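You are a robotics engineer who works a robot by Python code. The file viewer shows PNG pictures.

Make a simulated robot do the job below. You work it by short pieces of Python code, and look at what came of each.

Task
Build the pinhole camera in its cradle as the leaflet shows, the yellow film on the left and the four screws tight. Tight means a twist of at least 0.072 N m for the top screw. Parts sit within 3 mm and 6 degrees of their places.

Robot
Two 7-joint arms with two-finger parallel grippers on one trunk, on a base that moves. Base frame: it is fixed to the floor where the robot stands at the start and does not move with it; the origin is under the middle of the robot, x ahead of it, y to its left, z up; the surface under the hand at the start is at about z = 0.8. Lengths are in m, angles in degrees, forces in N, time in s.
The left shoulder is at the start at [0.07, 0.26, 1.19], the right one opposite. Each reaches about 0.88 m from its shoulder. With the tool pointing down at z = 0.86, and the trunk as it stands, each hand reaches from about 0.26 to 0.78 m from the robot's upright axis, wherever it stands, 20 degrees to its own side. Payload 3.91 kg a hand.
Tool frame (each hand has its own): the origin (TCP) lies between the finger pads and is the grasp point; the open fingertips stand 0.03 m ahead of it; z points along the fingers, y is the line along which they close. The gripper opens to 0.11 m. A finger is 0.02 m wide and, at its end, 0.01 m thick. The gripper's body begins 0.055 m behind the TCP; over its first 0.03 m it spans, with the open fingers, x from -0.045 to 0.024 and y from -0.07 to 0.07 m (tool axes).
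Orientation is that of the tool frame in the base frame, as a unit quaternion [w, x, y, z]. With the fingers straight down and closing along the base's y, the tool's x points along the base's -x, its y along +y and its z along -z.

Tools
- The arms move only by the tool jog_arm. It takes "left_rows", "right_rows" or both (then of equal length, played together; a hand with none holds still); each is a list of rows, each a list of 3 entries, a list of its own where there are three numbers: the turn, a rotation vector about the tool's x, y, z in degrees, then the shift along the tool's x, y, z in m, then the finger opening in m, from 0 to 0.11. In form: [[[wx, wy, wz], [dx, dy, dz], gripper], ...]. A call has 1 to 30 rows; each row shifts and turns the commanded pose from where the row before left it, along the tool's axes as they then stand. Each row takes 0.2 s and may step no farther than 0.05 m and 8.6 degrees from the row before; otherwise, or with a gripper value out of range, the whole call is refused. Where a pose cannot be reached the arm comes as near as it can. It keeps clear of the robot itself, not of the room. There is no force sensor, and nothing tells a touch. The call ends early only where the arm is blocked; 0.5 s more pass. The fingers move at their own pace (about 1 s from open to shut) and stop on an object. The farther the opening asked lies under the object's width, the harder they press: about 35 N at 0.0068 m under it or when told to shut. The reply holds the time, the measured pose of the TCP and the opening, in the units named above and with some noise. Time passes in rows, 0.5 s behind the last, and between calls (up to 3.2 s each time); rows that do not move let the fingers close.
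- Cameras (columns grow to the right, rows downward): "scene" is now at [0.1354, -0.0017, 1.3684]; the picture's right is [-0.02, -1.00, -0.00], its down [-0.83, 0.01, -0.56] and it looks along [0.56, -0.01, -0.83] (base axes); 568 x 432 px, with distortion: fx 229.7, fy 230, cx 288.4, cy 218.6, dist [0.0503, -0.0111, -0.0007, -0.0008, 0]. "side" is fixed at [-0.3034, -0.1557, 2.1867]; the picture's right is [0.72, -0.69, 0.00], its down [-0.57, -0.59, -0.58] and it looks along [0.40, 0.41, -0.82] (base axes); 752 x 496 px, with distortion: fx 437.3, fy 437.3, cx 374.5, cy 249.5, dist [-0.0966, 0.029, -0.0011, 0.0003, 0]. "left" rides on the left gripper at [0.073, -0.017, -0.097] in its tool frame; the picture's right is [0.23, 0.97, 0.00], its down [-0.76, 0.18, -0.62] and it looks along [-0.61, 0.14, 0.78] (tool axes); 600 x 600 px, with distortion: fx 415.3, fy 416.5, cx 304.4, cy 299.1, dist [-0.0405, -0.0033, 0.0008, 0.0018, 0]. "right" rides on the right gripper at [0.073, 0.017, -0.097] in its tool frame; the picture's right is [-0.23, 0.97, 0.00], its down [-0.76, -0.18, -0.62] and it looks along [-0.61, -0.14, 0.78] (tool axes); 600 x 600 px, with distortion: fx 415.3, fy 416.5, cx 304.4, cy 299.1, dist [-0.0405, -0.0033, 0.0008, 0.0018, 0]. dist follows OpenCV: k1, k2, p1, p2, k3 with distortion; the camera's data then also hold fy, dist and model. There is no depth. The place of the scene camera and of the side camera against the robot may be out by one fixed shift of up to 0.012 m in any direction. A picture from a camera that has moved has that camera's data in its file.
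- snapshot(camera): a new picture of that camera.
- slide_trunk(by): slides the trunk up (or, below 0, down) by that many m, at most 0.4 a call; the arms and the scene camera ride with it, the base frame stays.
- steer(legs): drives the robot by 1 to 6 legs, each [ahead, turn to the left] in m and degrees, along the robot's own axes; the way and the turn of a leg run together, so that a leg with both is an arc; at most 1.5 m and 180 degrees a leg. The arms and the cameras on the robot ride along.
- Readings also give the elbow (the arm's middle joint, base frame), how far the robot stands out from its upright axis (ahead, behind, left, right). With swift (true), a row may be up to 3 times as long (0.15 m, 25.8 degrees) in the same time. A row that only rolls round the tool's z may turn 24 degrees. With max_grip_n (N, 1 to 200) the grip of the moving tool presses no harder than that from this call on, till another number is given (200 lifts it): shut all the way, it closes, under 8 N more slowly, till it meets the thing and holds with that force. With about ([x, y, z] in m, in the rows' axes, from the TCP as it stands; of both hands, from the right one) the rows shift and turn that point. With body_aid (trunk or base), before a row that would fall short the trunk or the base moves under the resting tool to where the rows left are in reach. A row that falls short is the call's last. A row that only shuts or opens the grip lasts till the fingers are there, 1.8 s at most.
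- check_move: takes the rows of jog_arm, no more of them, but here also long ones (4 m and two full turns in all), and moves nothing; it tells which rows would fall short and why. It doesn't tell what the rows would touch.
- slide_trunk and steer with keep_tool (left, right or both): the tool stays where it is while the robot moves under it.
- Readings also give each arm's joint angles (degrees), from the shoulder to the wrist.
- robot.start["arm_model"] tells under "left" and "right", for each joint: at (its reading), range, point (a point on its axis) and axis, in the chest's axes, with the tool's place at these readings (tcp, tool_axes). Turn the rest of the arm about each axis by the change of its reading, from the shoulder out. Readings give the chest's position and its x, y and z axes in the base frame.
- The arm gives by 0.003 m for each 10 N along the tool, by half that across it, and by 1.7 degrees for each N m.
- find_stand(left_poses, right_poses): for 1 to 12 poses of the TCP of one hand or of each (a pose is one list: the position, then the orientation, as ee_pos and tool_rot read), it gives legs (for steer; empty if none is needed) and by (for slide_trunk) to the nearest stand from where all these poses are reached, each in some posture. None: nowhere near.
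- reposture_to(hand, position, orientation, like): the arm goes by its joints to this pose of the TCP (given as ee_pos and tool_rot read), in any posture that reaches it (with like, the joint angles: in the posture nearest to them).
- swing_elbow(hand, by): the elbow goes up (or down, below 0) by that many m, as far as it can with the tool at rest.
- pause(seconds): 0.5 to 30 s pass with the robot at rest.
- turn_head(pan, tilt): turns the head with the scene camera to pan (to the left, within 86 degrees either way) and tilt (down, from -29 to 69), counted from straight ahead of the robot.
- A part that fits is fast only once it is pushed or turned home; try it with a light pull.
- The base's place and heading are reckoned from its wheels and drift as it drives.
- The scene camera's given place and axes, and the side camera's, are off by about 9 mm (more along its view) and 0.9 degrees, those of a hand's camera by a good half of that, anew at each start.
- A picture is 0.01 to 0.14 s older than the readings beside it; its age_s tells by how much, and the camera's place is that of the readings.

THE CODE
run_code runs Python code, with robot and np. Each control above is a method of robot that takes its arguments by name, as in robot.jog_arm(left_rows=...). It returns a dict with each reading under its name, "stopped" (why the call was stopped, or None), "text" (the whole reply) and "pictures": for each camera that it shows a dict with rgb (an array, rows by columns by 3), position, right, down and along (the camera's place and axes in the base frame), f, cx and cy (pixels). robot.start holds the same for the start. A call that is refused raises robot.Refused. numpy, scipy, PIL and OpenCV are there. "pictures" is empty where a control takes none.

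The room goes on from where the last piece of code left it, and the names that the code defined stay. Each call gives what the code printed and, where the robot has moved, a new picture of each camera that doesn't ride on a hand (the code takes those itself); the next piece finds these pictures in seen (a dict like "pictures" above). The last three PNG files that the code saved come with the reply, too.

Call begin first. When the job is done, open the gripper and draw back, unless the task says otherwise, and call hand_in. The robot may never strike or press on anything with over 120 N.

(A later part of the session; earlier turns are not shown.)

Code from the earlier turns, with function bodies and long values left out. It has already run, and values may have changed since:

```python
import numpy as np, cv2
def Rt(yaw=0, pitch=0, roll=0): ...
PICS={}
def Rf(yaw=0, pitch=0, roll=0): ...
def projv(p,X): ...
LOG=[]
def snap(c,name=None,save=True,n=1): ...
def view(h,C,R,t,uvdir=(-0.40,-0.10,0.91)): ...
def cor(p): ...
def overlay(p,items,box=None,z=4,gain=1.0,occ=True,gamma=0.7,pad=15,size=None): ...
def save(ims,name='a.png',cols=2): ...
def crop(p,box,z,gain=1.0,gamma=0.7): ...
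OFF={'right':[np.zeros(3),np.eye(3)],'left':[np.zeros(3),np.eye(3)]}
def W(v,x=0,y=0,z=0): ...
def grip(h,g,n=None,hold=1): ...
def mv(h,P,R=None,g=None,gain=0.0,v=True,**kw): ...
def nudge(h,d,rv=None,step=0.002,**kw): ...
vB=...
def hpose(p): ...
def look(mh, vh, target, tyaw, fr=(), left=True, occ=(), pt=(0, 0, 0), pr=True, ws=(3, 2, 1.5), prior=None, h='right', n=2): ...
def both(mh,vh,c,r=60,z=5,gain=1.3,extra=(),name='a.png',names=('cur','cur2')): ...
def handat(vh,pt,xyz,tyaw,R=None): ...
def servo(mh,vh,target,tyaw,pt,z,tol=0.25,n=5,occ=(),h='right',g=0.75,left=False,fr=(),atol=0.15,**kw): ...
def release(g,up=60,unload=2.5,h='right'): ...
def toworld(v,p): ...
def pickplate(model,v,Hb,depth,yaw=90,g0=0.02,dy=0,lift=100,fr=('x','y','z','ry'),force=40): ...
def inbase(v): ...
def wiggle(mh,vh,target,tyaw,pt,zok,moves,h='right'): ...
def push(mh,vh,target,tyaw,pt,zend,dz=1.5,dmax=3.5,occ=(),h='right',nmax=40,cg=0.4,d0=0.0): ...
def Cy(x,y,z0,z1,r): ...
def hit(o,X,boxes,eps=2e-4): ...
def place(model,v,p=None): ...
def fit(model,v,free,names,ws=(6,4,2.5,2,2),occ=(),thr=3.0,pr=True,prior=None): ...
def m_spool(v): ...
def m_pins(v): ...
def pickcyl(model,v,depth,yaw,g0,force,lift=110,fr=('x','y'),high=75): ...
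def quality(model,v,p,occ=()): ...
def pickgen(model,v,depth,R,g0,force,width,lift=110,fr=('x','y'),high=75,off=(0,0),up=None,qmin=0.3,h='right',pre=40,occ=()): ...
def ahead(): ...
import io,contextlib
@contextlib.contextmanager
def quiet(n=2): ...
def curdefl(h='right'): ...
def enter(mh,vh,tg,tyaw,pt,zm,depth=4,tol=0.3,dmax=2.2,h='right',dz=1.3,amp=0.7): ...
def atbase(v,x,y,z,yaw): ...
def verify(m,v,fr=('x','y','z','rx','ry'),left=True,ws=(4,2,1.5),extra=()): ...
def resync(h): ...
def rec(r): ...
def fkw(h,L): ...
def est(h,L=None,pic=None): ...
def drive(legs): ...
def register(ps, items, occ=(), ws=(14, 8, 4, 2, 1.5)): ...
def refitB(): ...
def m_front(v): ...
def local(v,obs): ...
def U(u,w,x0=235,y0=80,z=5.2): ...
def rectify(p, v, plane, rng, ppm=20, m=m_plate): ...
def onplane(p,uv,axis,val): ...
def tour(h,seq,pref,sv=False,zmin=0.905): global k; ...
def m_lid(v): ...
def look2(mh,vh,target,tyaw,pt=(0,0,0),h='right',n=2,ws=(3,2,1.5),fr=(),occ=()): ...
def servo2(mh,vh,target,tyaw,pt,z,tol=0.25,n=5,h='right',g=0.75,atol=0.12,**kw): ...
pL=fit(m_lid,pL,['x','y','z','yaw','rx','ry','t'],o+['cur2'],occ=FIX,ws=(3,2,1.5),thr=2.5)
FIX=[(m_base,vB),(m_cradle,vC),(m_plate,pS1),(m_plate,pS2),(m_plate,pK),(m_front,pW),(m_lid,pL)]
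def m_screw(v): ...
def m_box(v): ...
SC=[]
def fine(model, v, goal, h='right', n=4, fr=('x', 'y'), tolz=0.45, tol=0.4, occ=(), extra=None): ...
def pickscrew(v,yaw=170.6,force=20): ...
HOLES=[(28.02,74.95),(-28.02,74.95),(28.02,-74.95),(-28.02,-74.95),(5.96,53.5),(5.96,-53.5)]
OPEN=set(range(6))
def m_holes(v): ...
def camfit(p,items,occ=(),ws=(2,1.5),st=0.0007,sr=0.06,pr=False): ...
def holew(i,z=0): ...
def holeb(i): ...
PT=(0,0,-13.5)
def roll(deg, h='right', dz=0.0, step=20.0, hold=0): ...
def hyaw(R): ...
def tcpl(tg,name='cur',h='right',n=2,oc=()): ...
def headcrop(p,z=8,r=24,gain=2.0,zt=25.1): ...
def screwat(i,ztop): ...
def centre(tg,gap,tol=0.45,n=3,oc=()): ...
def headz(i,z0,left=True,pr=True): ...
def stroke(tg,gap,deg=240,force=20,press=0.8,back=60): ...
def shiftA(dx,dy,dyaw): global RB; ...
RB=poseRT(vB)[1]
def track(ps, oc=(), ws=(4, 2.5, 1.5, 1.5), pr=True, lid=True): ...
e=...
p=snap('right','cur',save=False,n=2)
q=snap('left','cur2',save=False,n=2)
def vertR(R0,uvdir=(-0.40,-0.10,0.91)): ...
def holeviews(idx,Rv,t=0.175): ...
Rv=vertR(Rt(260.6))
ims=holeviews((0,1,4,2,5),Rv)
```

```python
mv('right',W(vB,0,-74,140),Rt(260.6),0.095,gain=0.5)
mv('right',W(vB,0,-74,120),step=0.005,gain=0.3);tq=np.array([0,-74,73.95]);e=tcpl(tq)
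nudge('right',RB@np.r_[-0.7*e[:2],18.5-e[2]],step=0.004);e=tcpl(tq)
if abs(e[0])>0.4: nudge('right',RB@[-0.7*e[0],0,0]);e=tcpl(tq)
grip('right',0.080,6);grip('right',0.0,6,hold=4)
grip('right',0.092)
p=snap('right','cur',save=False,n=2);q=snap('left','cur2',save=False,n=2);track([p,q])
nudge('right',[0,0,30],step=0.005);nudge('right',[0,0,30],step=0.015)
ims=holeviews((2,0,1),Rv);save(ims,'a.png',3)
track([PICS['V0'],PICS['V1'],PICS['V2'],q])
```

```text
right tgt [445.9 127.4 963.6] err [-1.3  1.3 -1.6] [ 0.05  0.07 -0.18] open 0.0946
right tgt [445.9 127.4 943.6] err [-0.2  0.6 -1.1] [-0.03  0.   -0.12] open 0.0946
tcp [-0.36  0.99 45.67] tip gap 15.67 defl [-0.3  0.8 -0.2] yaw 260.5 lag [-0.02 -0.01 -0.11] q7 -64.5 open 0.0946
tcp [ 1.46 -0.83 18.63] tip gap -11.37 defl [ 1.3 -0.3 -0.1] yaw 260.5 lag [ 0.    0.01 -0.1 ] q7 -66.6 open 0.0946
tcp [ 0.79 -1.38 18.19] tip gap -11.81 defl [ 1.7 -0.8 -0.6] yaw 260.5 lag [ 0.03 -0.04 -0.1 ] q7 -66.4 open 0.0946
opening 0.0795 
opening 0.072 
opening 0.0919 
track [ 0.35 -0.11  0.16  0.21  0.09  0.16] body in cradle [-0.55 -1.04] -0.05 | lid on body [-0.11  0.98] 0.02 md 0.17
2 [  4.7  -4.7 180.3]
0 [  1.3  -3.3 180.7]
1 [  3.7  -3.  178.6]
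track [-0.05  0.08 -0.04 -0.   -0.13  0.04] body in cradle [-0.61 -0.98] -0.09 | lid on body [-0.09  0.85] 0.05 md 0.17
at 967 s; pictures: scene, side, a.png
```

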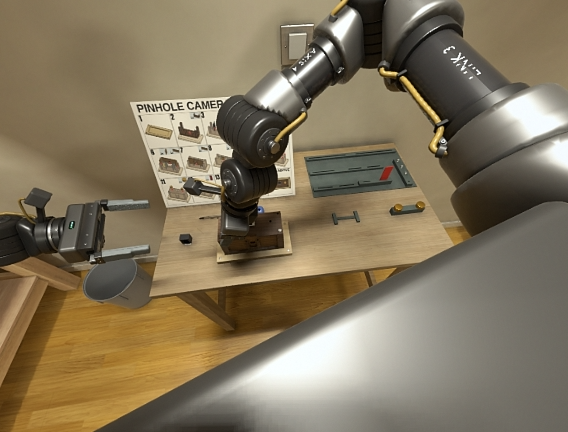

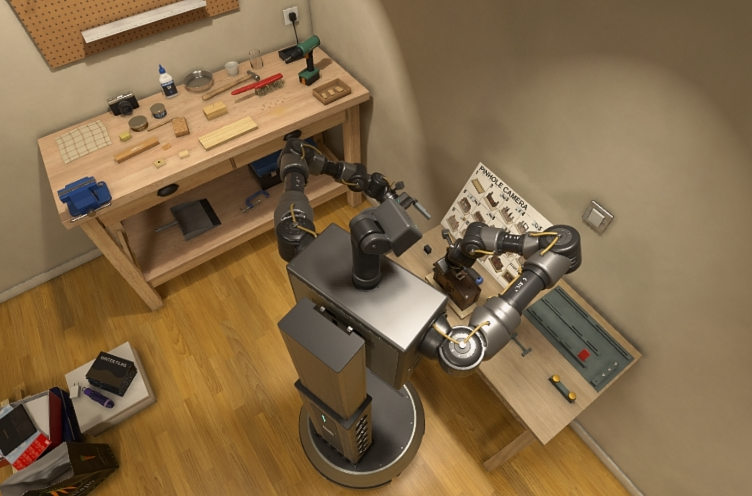

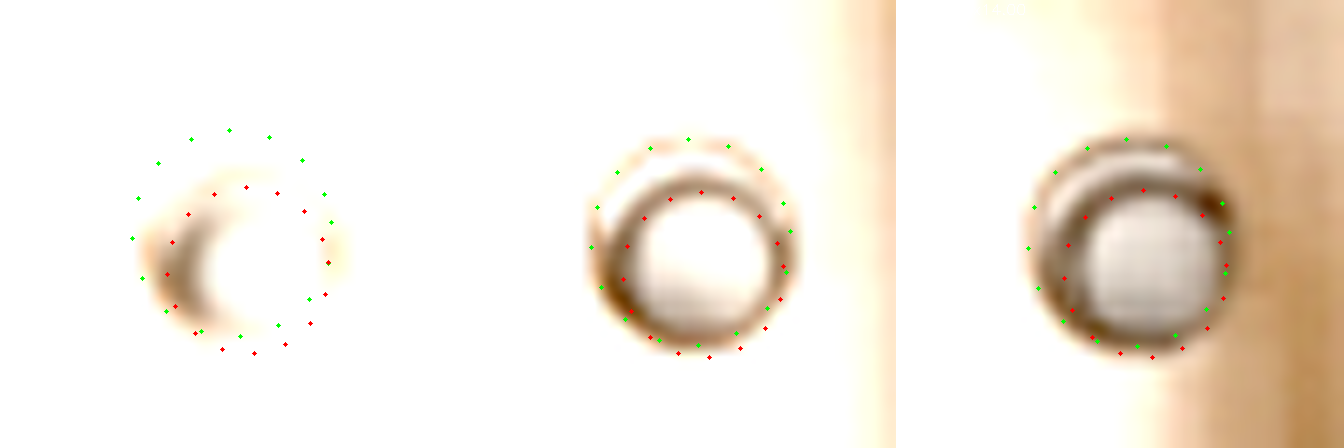

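```python
def tgscrew(i):
    hb=holeb(i);pb=np.array([28*np.sign(HOLES[i][0]),75*np.sign(HOLES[i][1]),hb[2]]);return 0.4*hb+0.6*pb
def fetchscrew(k_):
    mv('right',W(vB,0,-20,185),Rt(215),v=False)
    mv('right',[0.50,-0.10,1.0],Rt(171),v=False)
    mv('right',[0.52,-0.35,0.95],Rt(171),v=False)
    vh=pickscrew(SC[k_]);vh=dict(vh,L=8.5,rs=2.1,r=4.3)
    mv('right',[0.50,-0.10,1.0],Rt(171),v=False)
    mv('right',W(vB,0,-20,175),Rt(215),v=False)
    return vh
def setscrew(vh,i):
    tg=tgscrew(i)
    mv('right',W(vB,tg[0],tg[1],140),Rt(260.6),step=0.03,gain=0.5,v=False)
    mv('right',W(vB,tg[0],tg[1],tg[2]+38.6+9),step=0.005,gain=0.3,v=False)
    vh,e,a=look(m_screw,vh,tg,90,pt=PT,n=2,fr=('x','z'),prior=dict(x=.4,z=.4))
    both(m_screw,vh,holew(i),r=45,z=6,gain=1.3,name='b.png')
    return vh,tg
mv('left',W(vB,-25,250,158),Rf(-88,76),hold=1)
vh=fetchscrew(2)
vh,tg=setscrew(vh,0)
```

```text
left tgt [475.1 451.  981.6] err [-1.6  2.7 -1.9] [-0.15 -0.08  0.03] open 0.1099
x=561.63(0.17) y=-357.86(0.14) | n 33 med 0.57
quality 0.5977307
fine [0.25 1.08 1.38] q 0.48
fine [ 0.23  0.11 -0.61] q 0.40
fine [ 0.13  0.1  -0.57] q 0.51
fine [ 0.13 -0.03 -0.57] q 0.49
fine [0.56 0.01 0.06] q 0.52
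opening 0.0083 
{'x': -0.55, 'y': 0.05, 'z': 25.06, 'yaw': 0.12, 'rx': -179.96, 'ry': 0.02}
x=-0.46(0.19) z=25.14(0.28) | n 34 med 0.34
e [-1.99  0.83 11.88] a [ 0.18  0.14 -0.32] defl [-1.3  0.7  2.5]
at 994 s; pictures: scene, side, b.png
```

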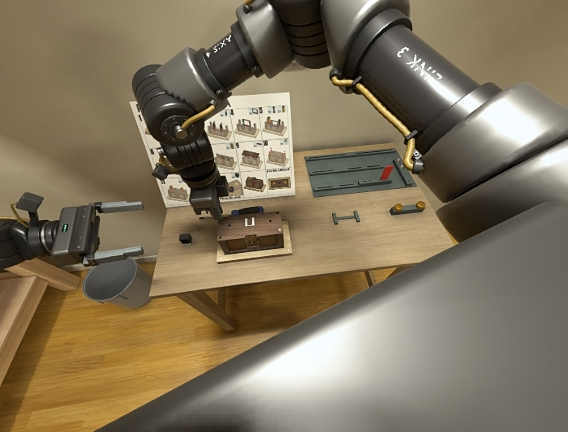

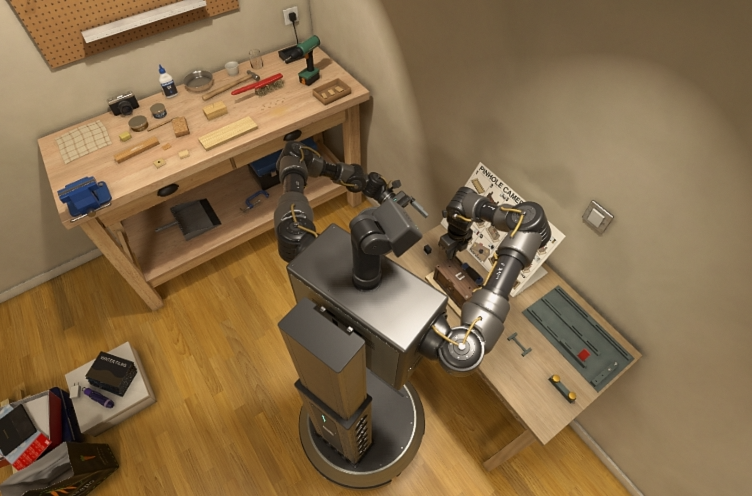

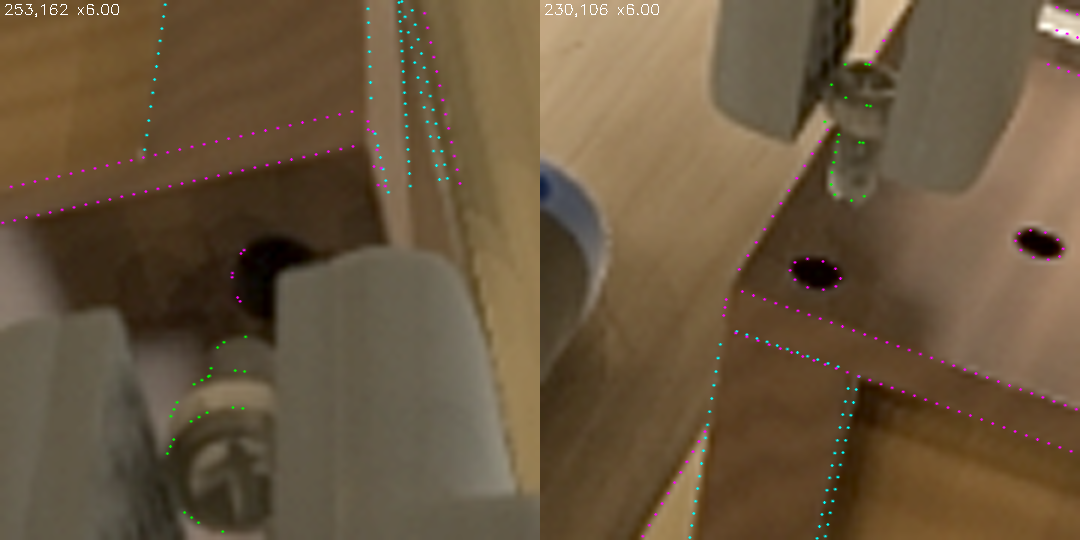

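```python
def startscrew(vh,tg,i):
    with quiet(1): vh,e,a=servo(m_screw,vh,tg,90,PT,5,tol=0.4,n=3,atol=0.3,g=0.6)
    with quiet(1): vh,e,a=servo(m_screw,vh,tg,90,PT,1.6,tol=0.3,n=5,atol=0.3,g=0.6)
    d0=curdefl()[2]
    with quiet(8): vh,e,a=push(m_screw,vh,tg,90,PT,-6.2,dz=0.9,dmax=1.4,d0=d0)
    if e[2]>-3.8: raise RuntimeError('not in')
    OPEN.discard(i);ims=[headcrop('cur')]
    for j in range(3):
        roll(60);tcpl(tg,n=1,oc=[(m_screw,vh)]);ims.append(headcrop('cur'))
    nudge('right',[0,0,1.8]);grip('right',0.018);nudge('right',[0,0,2.0]);roll(-180);tcpl(tg)
    q=snap('left','cur2',save=False,n=3);q['pair']=PICS['cur'];track([PICS['cur'],q])
    s,z=headz(i,8.4);both(m_screw,s,holew(i),r=45,z=6,gain=1.3,name='b.png');save(ims,'a.png',4);return s,z
def headz(i,z0,left=True,pr=True):
    ps=[PICS['cur']]
    if left: q=snap('left','cur2',save=False,n=3);camfit(q,FIX);q['pair']=PICS['cur'];ps.append(q)
    pb=np.array([28*np.sign(HOLES[i][0]),75*np.sign(HOLES[i][1]),73.95]);P=W(vB,pb[0],pb[1],pb[2]+z0)*1000
    s=fit(m_screw,dict(x=P[0],y=P[1],z=P[2],yaw=-9.4,r=4.45,hh=5,L=0,rs=2.1),['x','y','z'],ps,ws=(3,2,1.5),thr=2,prior=dict(x=.4,y=.4,z=1),pr=False)
    b=inbase(s)[0]-pb
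    if pr: print('HEAD',i,np.round(b,2))
    return s,b[2]
HZ={3:7.37}
s,HZ[0]=startscrew(vh,tg,0)
```

```text
(3 lines)
e [ 0.33 -0.31  4.62] a [0.2  0.13 0.19] defl [-0.7  0.4  2.1]
(6 lines)
e [ 0.46 -0.28  1.96] a [0.22 0.09 0.15] defl [-0.8 -1.4  1.9]
(1 lines)
e [1.1  0.76 2.92] a [0.23 0.09 0.15] defl [-0.1 -0.4  3.7]
Traceback (most recent call last):
  File "code125", line 22, in <module>
    s,HZ[0]=startscrew(vh,tg,0)
            ~~~~~~~~~~^^^^^^^^^
  File "code125", line 6, in startscrew
    if e[2]>-3.8: raise RuntimeError('not in')
                  ^^^^^^^^^^^^^^^^^^^^^^^^^^^^
RuntimeError: not in
at 999 s; pictures: scene, side
```

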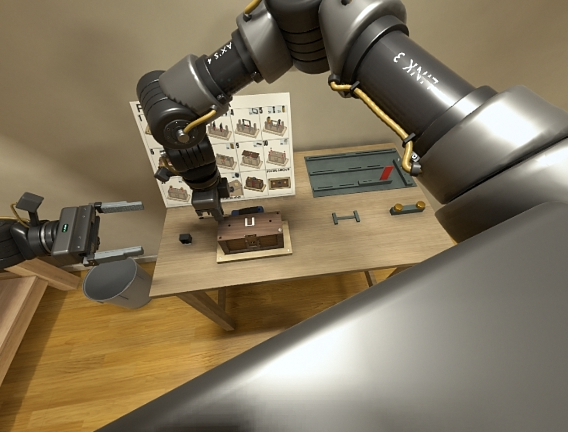

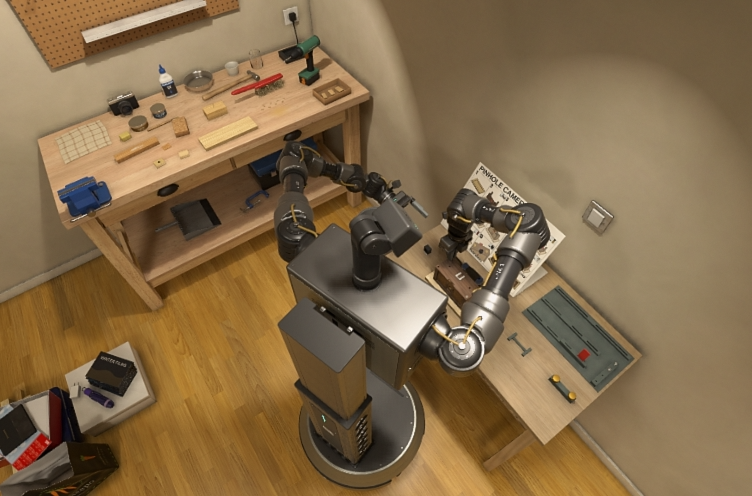

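```python
for _ in range(2): vh,e,a=look(m_screw,vh,tg,90,pt=PT,n=2)
vh,e,a=look2(m_screw,vh,tg,90,pt=PT,n=2)
both(m_screw,vh,holew(0),r=45,z=8,gain=1.3,name='b.png')
for L in LOG[-8:]:
    P,R=est('right',L);print(np.round(RB.T@(P-L['cmd'][1]-OFF['right'][0])*1000,1) if 'cmd' in L else None,L['right_joint angles'],np.round(L['chest'] if 'chest' in L else 0,3))
print(LOG[-1].keys())
```

```text
e [1.11 0.76 2.93] a [0.23 0.09 0.15] defl [-0.1 -0.4  3.8]
e [1.11 0.76 2.93] a [0.23 0.09 0.15] defl [-0.1 -0.4  3.8]
e [1.13 0.79 2.98] a [0.22 0.09 0.15] defl [-0.1 -0.3  3.8] n 702 15 sd [0.23 0.2  0.24] md 0.29
[-1.2  0.8  2.4] [102.7, -1.1, -118.4, 91.3, -60.9, 12.0, -70.4] 0
[-0.6  0.2  2.2] [102.6, -1.0, -118.5, 91.2, -60.9, 12.0, -70.6] 0
[-0.8 -0.4  2. ] [102.3, -0.9, -118.6, 91.2, -60.7, 11.8, -70.7] 0
[-0.5 -0.3  1.9] [102.3, -1.0, -118.6, 91.1, -60.7, 11.7, -70.7] 0
[-0.9 -0.8  1.8] [102.3, -1.0, -118.6, 91.2, -60.7, 11.7, -70.5] 0
[-1.6 -0.7  1.5] [102.3, -1.1, -118.6, 91.2, -60.7, 11.7, -70.5] 0
[-0.4 -1.3  2. ] [102.3, -1.0, -118.6, 91.0, -60.8, 11.8, -70.7] 0
[-0.3  0.4  4.1] [102.4, -1.2, -118.5, 90.7, -60.8, 12.0, -70.8] 0
dict_keys(['stopped', 'time', 'left_ee_pos', 'left_tool_rot', 'left_opening', 'left_joint angles', 'left_elbow', 'right_ee_pos', 'right_tool_rot', 'right_opening', 'right_joint angles', 'right_elbow', "right joints allow a turn about the tool's z of", 'trunk travel left (down, up)', 'robot x, y, heading', 'stands out', 'chest position', 'chest axes', 'head pan, tilt', 'B', 'cmd'])
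at 999 s; pictures: b.png
```

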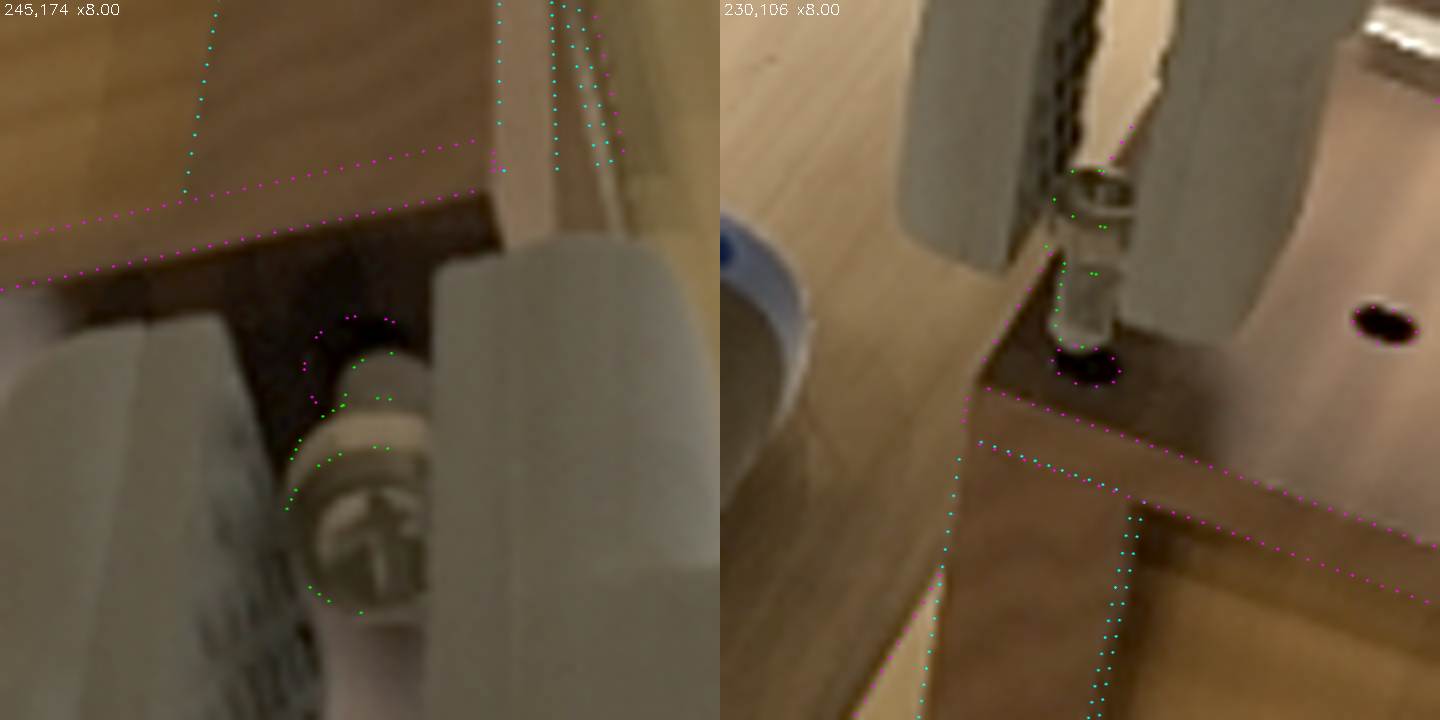

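```python
def sink(mh,vh,tg,tyaw,pt,zok,zend,dz=0.8,stall=(2.0,3.5),h='right',cg=0.5,nmax=40,occ=(),free=1.5):
    vh,e,a=look(mh,vh,tg,tyaw,pt=pt,left=False,n=1,h=h,occ=occ);low=e[2];s=0
    for i in range(nmax):
        c=np.where(np.abs(e[:2])>0.25,-cg*np.clip(e[:2],-1.2,1.2),0)*(1 if e[2]>-2 or s==0 else 0.3)
        d=dz if (np.abs(e[:2]).max()<0.7 or e[2]>free or e[2]<-0.7) else 0
        nudge(h,RB@np.r_[c,-d],step=max(0.00075,dz/2000));s+=d
        vh,e,a=look(mh,vh,tg,tyaw,pt=pt,left=False,n=1,h=h,occ=occ)
        if e[2]<low-0.3: s=max(0,s-(low-e[2]));low=e[2]
        if e[2]<zend or s>stall[0 if e[2]<zok else 1]: break
    print('stall %.1f'%s);return vh,e,a
def startscrew(vh,tg,i):
    with quiet(1): vh,e,a=servo(m_screw,vh,tg,90,PT,3,tol=0.4,n=4,atol=0.3,g=0.6)
    with quiet(12): vh,e,a=sink(m_screw,vh,tg,90,PT,-3.8,-6.2)
    if e[2]>-3.8: raise RuntimeError('not in')
    OPEN.discard(i);ims=[headcrop('cur')]
    for j in range(3):
        roll(60);tcpl(tg,n=1,oc=[(m_screw,vh)]);ims.append(headcrop('cur'))
    nudge('right',[0,0,1.8]);grip('right',0.018);nudge('right',[0,0,2.0]);roll(-180);tcpl(tg)
    q=snap('left','cur2',save=False,n=3);q['pair']=PICS['cur'];track([PICS['cur'],q])
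    s,z=headz(i,8.4);both(m_screw,s,holew(i),r=45,z=6,gain=1.3,name='b.png');save(ims,'a.png',4);return s,z
s,HZ[0]=startscrew(vh,tg,0)
```

```text
(5 lines)
e [-0.21  0.2   2.22] a [0.24 0.1  0.17] defl [-1.3 -0.6  2. ]
(14 lines)
e [-0.24 -0.26  0.83] a [0.22 0.1  0.22] defl [-1.5 -1.3  2.2]
e [ 0.17  0.47 -0.56] a [0.22 0.1  0.18] defl [-1.1 -0.7  1.6]
e [-0.02 -0.28 -0.34] a [0.2  0.1  0.19] defl [-1.3 -1.2  2.6]
e [ 0.3  -0.   -1.11] a [0.21 0.05 0.17] defl [-1.  -1.1  2.7]
e [-0.83  0.27 -2.23] a [0.21 0.12 0.2 ] defl [-2.  -0.8  2.4]
e [-0.45  0.53 -3.21] a [0.22 0.1  0.17] defl [-1.7 -0.5  2.2]
e [-0.45  0.52 -3.28] a [0.22 0.1  0.17] defl [-1.8 -0.4  2.9]
e [-0.47  0.49 -3.29] a [0.22 0.1  0.17] defl [-1.9 -0.4  3.7]
e [-0.27  0.7  -4.58] a [0.24 0.12 0.18] defl [-1.7 -0.1  3.2]
e [-0.19  0.48 -5.41] a [0.3  0.06 0.21] defl [-1.7 -0.3  3.2]
e [-0.11  0.49 -5.31] a [0.33 0.04 0.18] defl [-1.7 -0.2  4.1]
stall 2.4
tcp [ 0.68  0.09 32.84] tip gap 2.84 defl [-0.8 -0.8  3.6] yaw 200.8 lag [ 0.02 -0.2   0.11] q7 -14.3 open 0.0083
tcp [ 0.64 -0.25 32.76] tip gap 2.76 defl [-0.9 -1.2  3.5] yaw 140.6 lag [ 0.11 -0.14 -0.16] q7 46.1 open 0.0083
tcp [-0.2  -0.65 32.94] tip gap 2.94 defl [-1.7 -1.6  3.7] yaw 80.5 lag [-0.25 -0.09 -0.21] q7 106.3 open 0.0083
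opening 0.0183 
tcp [ 0.38  0.09 36.38] tip gap 6.38 defl [-1.1 -0.8  3.3] yaw 260.7 lag [ 0.18  0.13 -0.04] q7 -65.6 open 0.0183
track [ 0.8   0.91  0.47 -0.12 -0.38 -0.2 ] body in cradle [0.03 0.05] 0.38 | lid on body [-0.14  0.45] -0.14 md 0.19
HEAD 0 [0.13 0.21 8.09]
at 1015 s; pictures: scene, side, b.png, a.png
```

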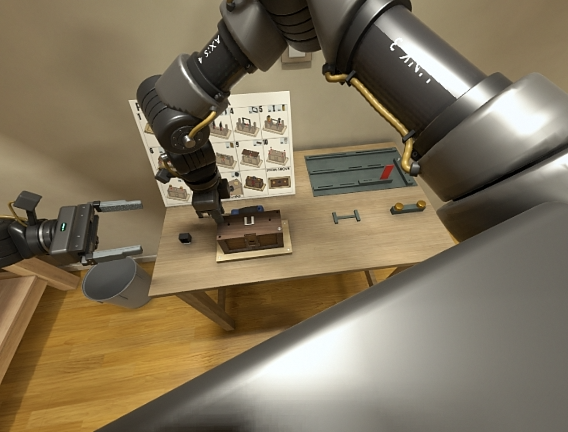

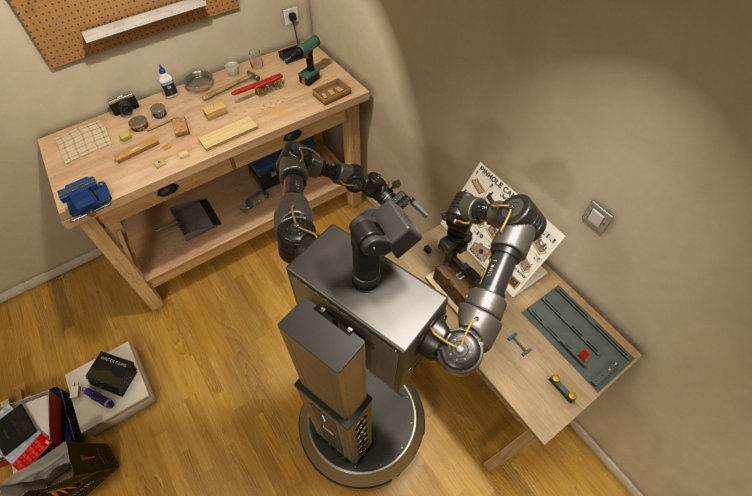

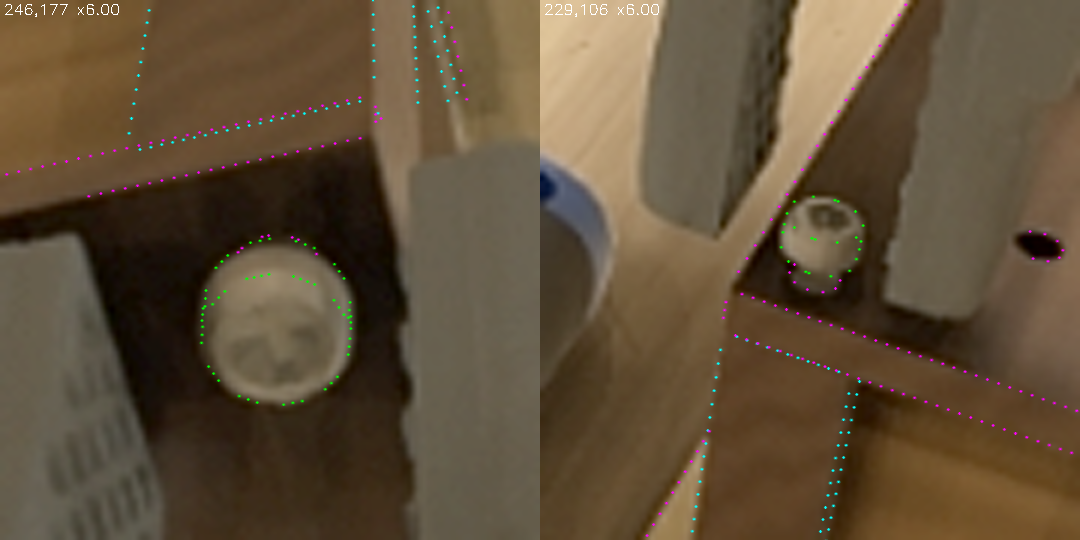

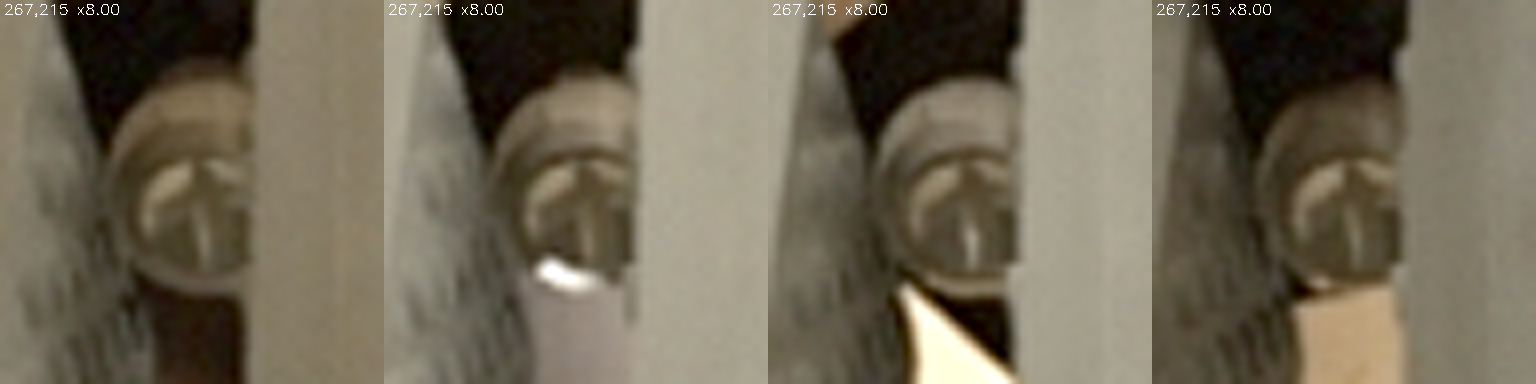

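```python
nudge('right',[0,0,12],step=0.004);nudge('right',[0,0,30],step=0.015)
vh=fetchscrew(1)
vh,tg=setscrew(vh,1)
s,HZ[1]=startscrew(vh,tg,1)
```

```text
x=594.35(0.14) y=-363.68(0.14) | n 36 med 0.54
quality 0.63264567
fine [1.35 0.38 1.2 ] q 0.51
fine [ 0.38 -0.05  0.53] q 0.62
fine [ 0.89 -0.04  0.85] q 0.54
fine [-0.36  0.16 -0.47] q 0.59
fine [-0.58 -0.78 -1.31] q 0.68
opening 0.008 
{'x': 0.57, 'y': 0.05, 'z': 23.69, 'yaw': -0.07, 'rx': 179.97, 'ry': -0.01}
x=0.36(0.22) z=23.58(0.28) | n 43 med 0.72
e [-2.2  -2.49 13.83] a [ 0.28  0.19 -0.35] defl [-1.5 -2.1  3. ]
(4 lines)
e [0.4  0.03 2.77] a [0.21 0.07 0.22] defl [-0.5 -1.6  1.9]
(15 lines)
e [0.59 0.03 1.08] a [0.22 0.11 0.19] defl [-0.6 -0.5  2.6]
e [-0.25  0.26  0.91] a [0.26 0.05 0.23] defl [-1.1 -0.3  3.2]
e [ 0.65  0.36 -0.21] a [0.21 0.12 0.18] defl [-0.3 -0.   2.9]
e [ 0.7  -0.18 -0.38] a [0.23 0.06 0.2 ] defl [ 0.  -0.4  3.5]
e [-0.35 -0.69 -2.19] a [0.2  0.09 0.15] defl [-0.7 -0.9  2.5]
e [-0.24  0.12 -3.6 ] a [0.21 0.1  0.19] defl [-0.6 -0.2  1.9]
e [-0.26  0.18 -3.6 ] a [0.22 0.09 0.18] defl [-0.6 -0.1  2.7]
e [-0.02 -0.1  -4.94] a [0.16 0.11 0.21] defl [-0.4 -0.4  2.2]
e [-0.05 -0.07 -5.01] a [0.19 0.01 0.14] defl [-0.5 -0.3  2.9]
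e [-0.12  0.02 -5.27] a [ 0.22 -0.06  0.15] defl [-0.6 -0.3  3.4]
e [-0.04 -0.1  -4.89] a [0.28 0.   0.15] defl [-0.5 -0.4  4.6]
stall 2.4
tcp [ 0.21  0.54 33.11] tip gap 3.11 defl [-0.2  0.7  5.5] yaw 201.2 lag [-0.1  -0.34  0.13] q7 -3.1 open 0.0079
tcp [ 0.55  0.94 31.68] tip gap 1.68 defl [0.1 1.1 4.1] yaw 140.9 lag [-0.2   0.1  -0.14] q7 56.9 open 0.0079
tcp [ 0.35  0.61 32.37] tip gap 2.37 defl [-0.1  0.8  4.8] yaw 80.7 lag [ 0.16  0.32 -0.36] q7 116.8 open 0.0079
opening 0.0184 
tcp [-0.37 -0.38 33.59] tip gap 3.59 defl [-0.8 -0.2  2.2] yaw 261.3 lag [-0.13  0.13  0.27] q7 -56.5 open 0.0184
track [-0.2  -0.85  0.08 -0.36 -1.1   0.65] body in cradle [-0.03 -0.81] 0.46 | lid on body [-0.33 -0.69] 0.51 md 0.20
HEAD 1 [-0.07  0.1   8.33]
at 1060 s; pictures: scene, side, b.png, a.png
```

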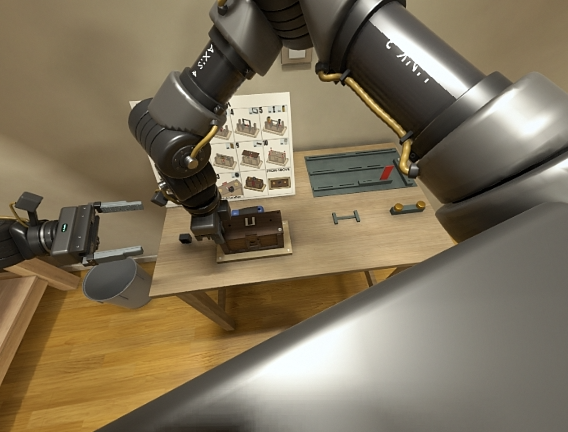

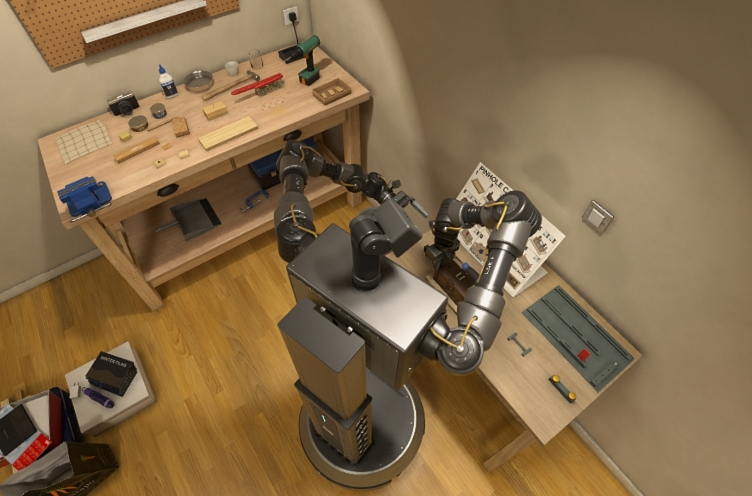

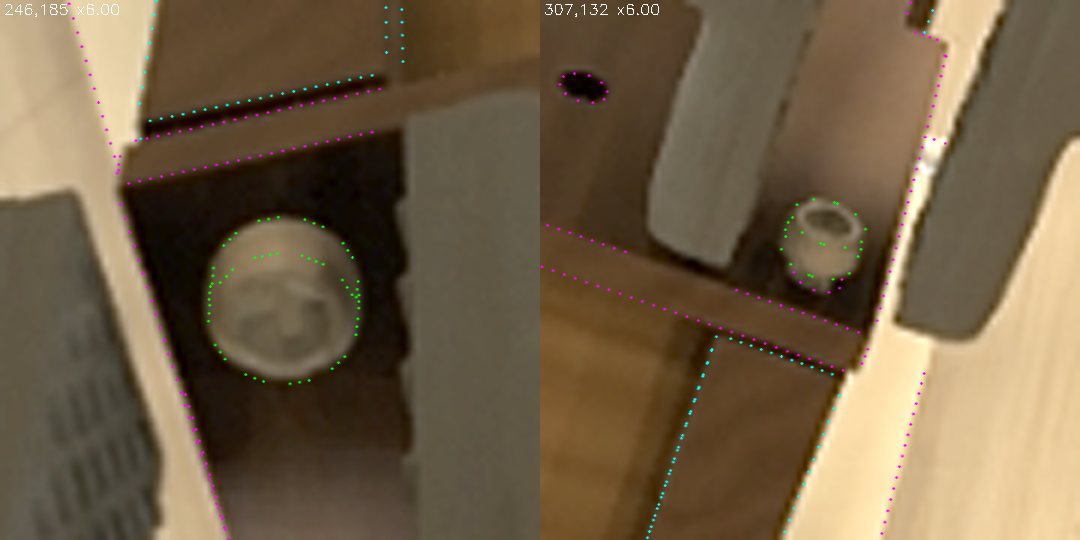

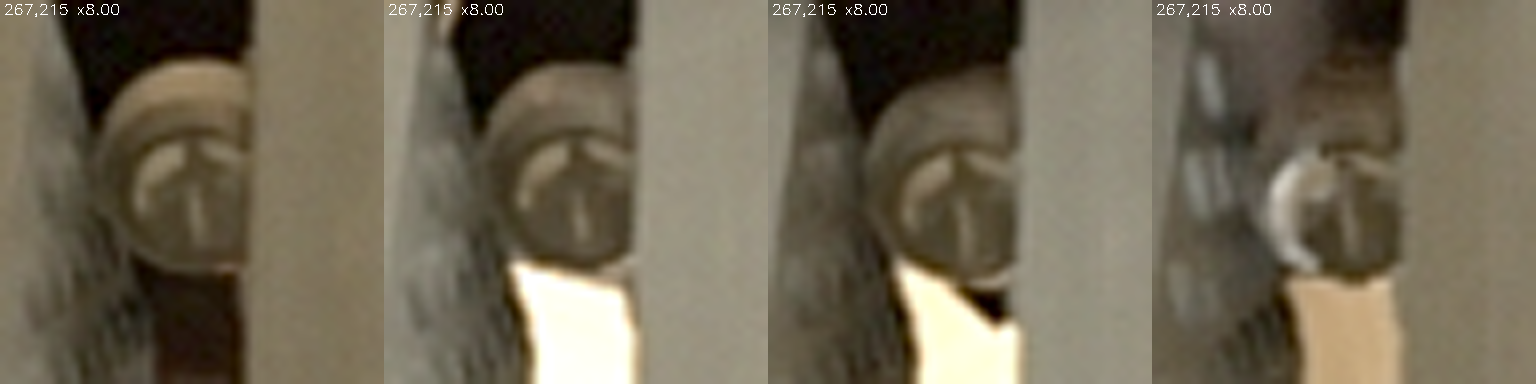

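```python
nudge('right',[0,0,12],step=0.004);nudge('right',[0,0,30],step=0.015)
vh=fetchscrew(0)
vh,tg=setscrew(vh,2)
s,HZ[2]=startscrew(vh,tg,2)
```

```text
x=626.72(0.16) y=-369.23(0.14) | n 35 med 0.64
quality 0.6867937
fine [ 0.22  2.03 -0.53] q 0.56
fine [-0.05  1.02  0.01] q 0.60
fine [-0.05 -0.4   0.8 ] q 0.64
fine [ 0.01  0.7  -0.85] q 0.61
fine [ 0.34 -0.27  1.14] q 0.65
opening 0.0083 
{'x': -0.29, 'y': 0.05, 'z': 26.14, 'yaw': -0.06, 'rx': -179.99, 'ry': 0.12}
x=-0.58(0.24) z=26.00(0.29) | n 36 med 0.65
e [-0.82 -1.74  7.8 ] a [-0.04  0.08 -0.2 ] defl [-0.5 -0.8 -0.2]
(3 lines)
e [0.07 0.   2.94] a [ 0.    0.   -0.17] defl [-0.3 -0.1  0.5]
(18 lines)
e [-0.25  0.64 -0.33] a [ 0.02  0.02 -0.15] defl [-0.2  0.7  1.2]
e [-0.98 -0.64 -0.7 ] a [ 0.03  0.04 -0.17] defl [-0.9 -0.2  1.7]
e [ 0.56  0.01 -0.91] a [ 0.01  0.03 -0.13] defl [0.1 0.1 1.5]
e [-0.53 -0.13 -1.11] a [ 0.01  0.14 -0.14] defl [-0.6 -0.   2.1]
e [ 0.64 -0.83 -2.44] a [ 0.06  0.05 -0.14] defl [ 0.2 -0.8  1.5]
e [ 0.25  0.25 -3.53] a [-0.03  0.09 -0.14] defl [-0.   0.3  1.2]
e [-0.71 -0.63 -5.06] a [ 0.03  0.07 -0.14] defl [-1.  -0.7  0.5]
e [-0.2  -0.18 -5.71] a [-0.02  0.1  -0.13] defl [-0.6 -0.3  0.7]
e [ 0.06  0.16 -5.17] a [ 0.03  0.09 -0.1 ] defl [-0.3  0.   2. ]
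e [ 0.06  0.11 -5.34] a [ 0.03  0.11 -0.15] defl [-0.3 -0.   2.6]
e [-0.07  0.13 -5.29] a [-0.07  0.03 -0.12] defl [-0.5  0.1  3.5]
stall 2.6
tcp [ 0.21  0.32 33.98] tip gap 3.98 defl [-0.2 -0.4  3.3] yaw 200.6 lag [ 0.02 -0.29 -0.08] q7 -13.0 open 0.0083
tcp [ 0.16  0.15 33.03] tip gap 3.03 defl [-0.2 -0.6  2.3] yaw 140.3 lag [-0.09 -0.07 -0.38] q7 46.7 open 0.0083
tcp [-0.46  1.08 32.61] tip gap 2.61 defl [-0.9  0.3  1.9] yaw 80.4 lag [-0.31 -0.17 -0.28] q7 107.2 open 0.0083
opening 0.0182 
tcp [-1.45  0.44 36.35] tip gap 6.35 defl [-1.8 -0.3  1.8] yaw 260.9 lag [ 0.12 -0.01  0.28] q7 -70.8 open 0.0182
track [ 0.51  0.75 -0.41  0.11  0.51 -0.16] body in cradle [0.36 0.01] 0.05 | lid on body [-0.31 -0.17] 0.34 md 0.18
HEAD 2 [0.25 0.24 8.14]
at 1106 s; pictures: scene, side, b.png, a.png
```

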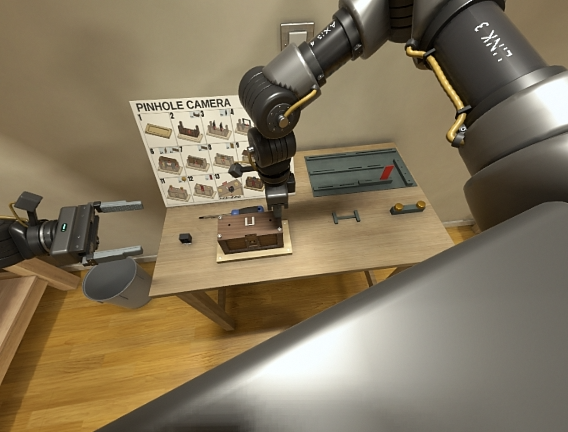

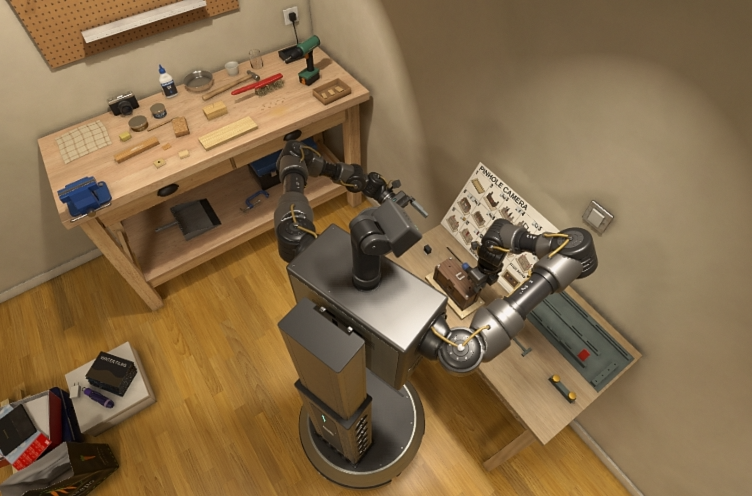

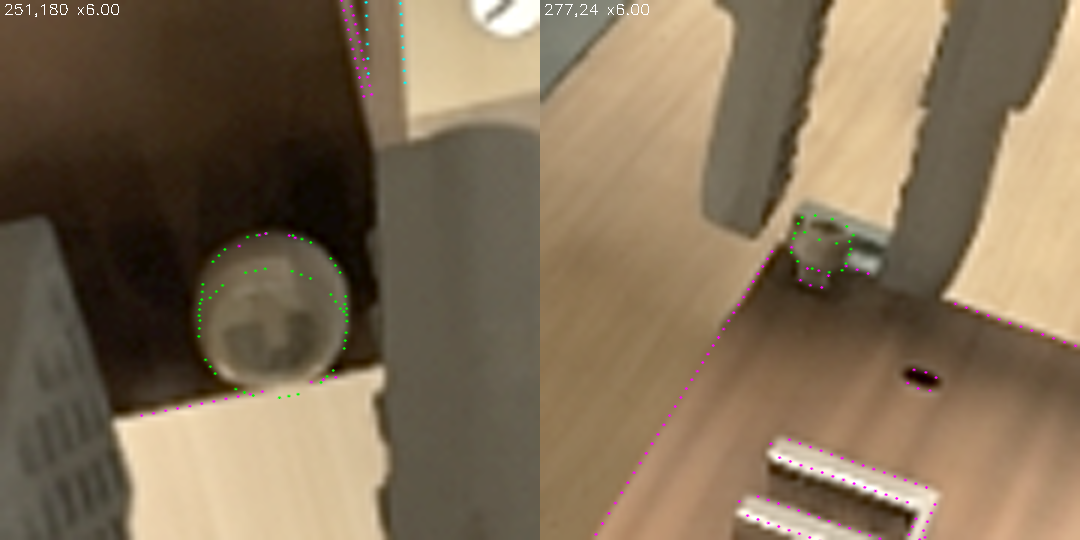

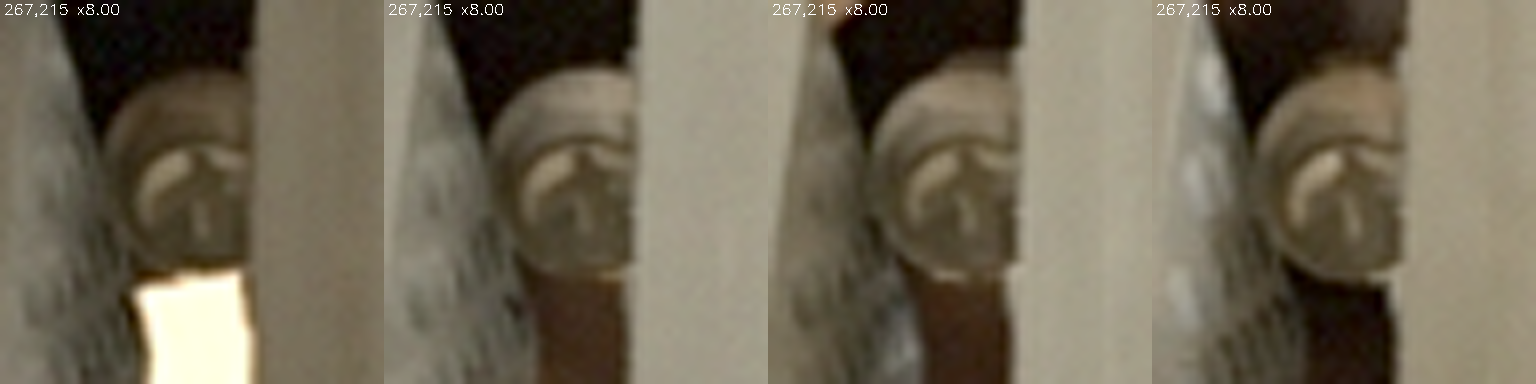

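```python
def postb(i): return np.array([28*np.sign(HOLES[i][0]),75*np.sign(HOLES[i][1]),73.95])
def headpatch(p):
    g=cv2.cvtColor(p['rgb'],cv2.COLOR_RGB2GRAY).astype(np.float32);return cv2.resize(g[215:263,267:315],None,fx=4,fy=4,interpolation=cv2.INTER_CUBIC)
def ncc(p0,p1,c):
    a=headpatch(p0);b=headpatch(p1);u,w=c
    T=a[w-26:w+26,u-26:u+18];return float(cv2.matchTemplate(b[w-40:w+40,u-36:u+28],T,cv2.TM_CCOEFF_NORMED).max())
def stroke(i,z,force=20,press=0.7,deg=240,back=60,nsub=3,gmin=1.7,verbose=False):
    tg=postb(i);gap=max(gmin,z-5.0)
    roll(-back)
    with quiet(0 if False else 1): e=centre(tg,gap,tol=0.5,n=4)
    g=grip('right',0.0,force,hold=1)
    if not 0.006<g<0.0095: raise RuntimeError('opening')
    if press: nudge('right',[0,0,-press])
    b=io.StringIO();E=[];C=[]
    with contextlib.redirect_stdout(b):
        E.append(tcpl(tg,n=2));p0=PICS['cur'];ims=[headcrop('cur',z=5)]
        P,R=hpose(p0);c=((projv(cor(p0),W(vB,tg[0],tg[1],tg[2]+z))[0]-[267,215]+.5)*4).astype(int);c=np.array([100,int(np.clip(c[1],60,130))])
        for j in range(nsub):
            roll(deg/nsub);E.append(tcpl(tg,n=2));ims.append(headcrop('cur',z=5));C.append(ncc(p0,PICS['cur'],c));p0=PICS['cur']
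        nudge('right',[0,0,press+0.3]);grip('right',0.018);nudge('right',[0,0,1.5]);roll(-(deg-back));e=tcpl(tg)
        q=snap('left','cur2',save=False,n=3);q['pair']=PICS['cur'];track([PICS['cur'],q])
    L=b.getvalue().strip().split('\n')
    print('\n'.join(L) if verbose else L[-1]);print(' gaps',np.round([x[2]-30 for x in E],1),'then %.1f'%(e[2]-30),'ncc',np.round(C,2))
    s,z=headz(i,z-0.45 if z>5.4 else 5.0);return s,z,ims
IM=[]
for _ in range(5):
    s,HZ[2],ims=stroke(2,HZ[2]);IM+=ims
both(m_screw,s,holew(2),r=45,z=6,gain=1.3,name='b.png');save(IM,'a.png',4)
```

```text
(5 lines)
tcp [ 1.02 -0.03 32.93] tip gap 2.93 defl [ 0.5 -0.2  0.6] yaw 320.9 lag [0.19 0.02 0.19] q7 -131.1 open 0.0182
opening 0.0079 
track [ 0.02 -1.15 -0.25 -0.08  0.25 -0.05] body in cradle [ 0.57 -1.13] -0.20 | lid on body [-0.43  0.06] 0.29 md 0.19
 gaps [2.7 2.6 2.7 2.1] then 4.3 ncc [0.88 0.84 0.77]
HEAD 2 [0.18 0.19 7.54]
(4 lines)
tcp [ 0.33  0.35 32.23] tip gap 2.23 defl [-0.9  0.4  0.4] yaw 320.7 lag [0.35 0.14 0.04] q7 -130.8 open 0.0179
opening 0.008 
track [ 0.01 -0.13  0.01 -0.1  -0.13 -0.22] body in cradle [ 0.61 -1.26] -0.20 | lid on body [-0.51 -0.08] 0.07 md 0.20
 gaps [1.9 2.2 2.6 1.5] then 4.1 ncc [0.91 0.56 0.66]
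HEAD 2 [0.27 0.11 6.82]
(5 lines)
tcp [ 0.48  0.61 30.71] tip gap 0.71 defl [-1.4 -0.  -0. ] yaw 320.6 lag [ 0.29 -0.13 -0.09] q7 -131.2 open 0.0179
opening 0.008 
track [ 0.02 -0.02  0.01 -0.07 -0.02 -0.13] body in cradle [ 0.63 -1.28] -0.18 | lid on body [-0.57 -0.11] -0.05 md 0.19
 gaps [0.8 0.3 0.7 1.3] then 4.0 ncc [0.98 0.94 0.94]
HEAD 2 [0.16 0.06 6.07]
(4 lines)
tcp [-0.08  0.15 31.95] tip gap 1.95 defl [-0.9  0.5  1. ] yaw 320.7 lag [0.16 0.06 0.07] q7 -130.7 open 0.0184
opening 0.0078 
track [ 0.01  0.15  0.   -0.01  0.09  0.09] body in cradle [ 0.61 -1.13] -0.18 | lid on body [-0.6  -0.02] 0.04 md 0.20
 gaps [1.7 1.6 0.8 0.4] then 3.7 ncc [0.94 0.63 0.55]
HEAD 2 [0.2  0.24 5.55]
(3 lines)
tcp [-0.28 -0.12 31.84] tip gap 1.84 defl [-1.1 -0.6  0.4] yaw 320.5 lag [ 0.13  0.01 -0.2 ] q7 -130.9 open 0.018
opening 0.0077 
track [-0.05  0.52 -0.07 -0.21  0.24 -0.06] body in cradle [ 0.48 -0.63] -0.25 | lid on body [-0.85  0.19] -0.02 md 0.20
 gaps [1.5 1.7 1.6 0.7] then 3.4 ncc [0.93 0.84 0.89]
HEAD 2 [0.22 0.15 5.15]
at 1171 s; pictures: scene, side, b.png, a.png
```

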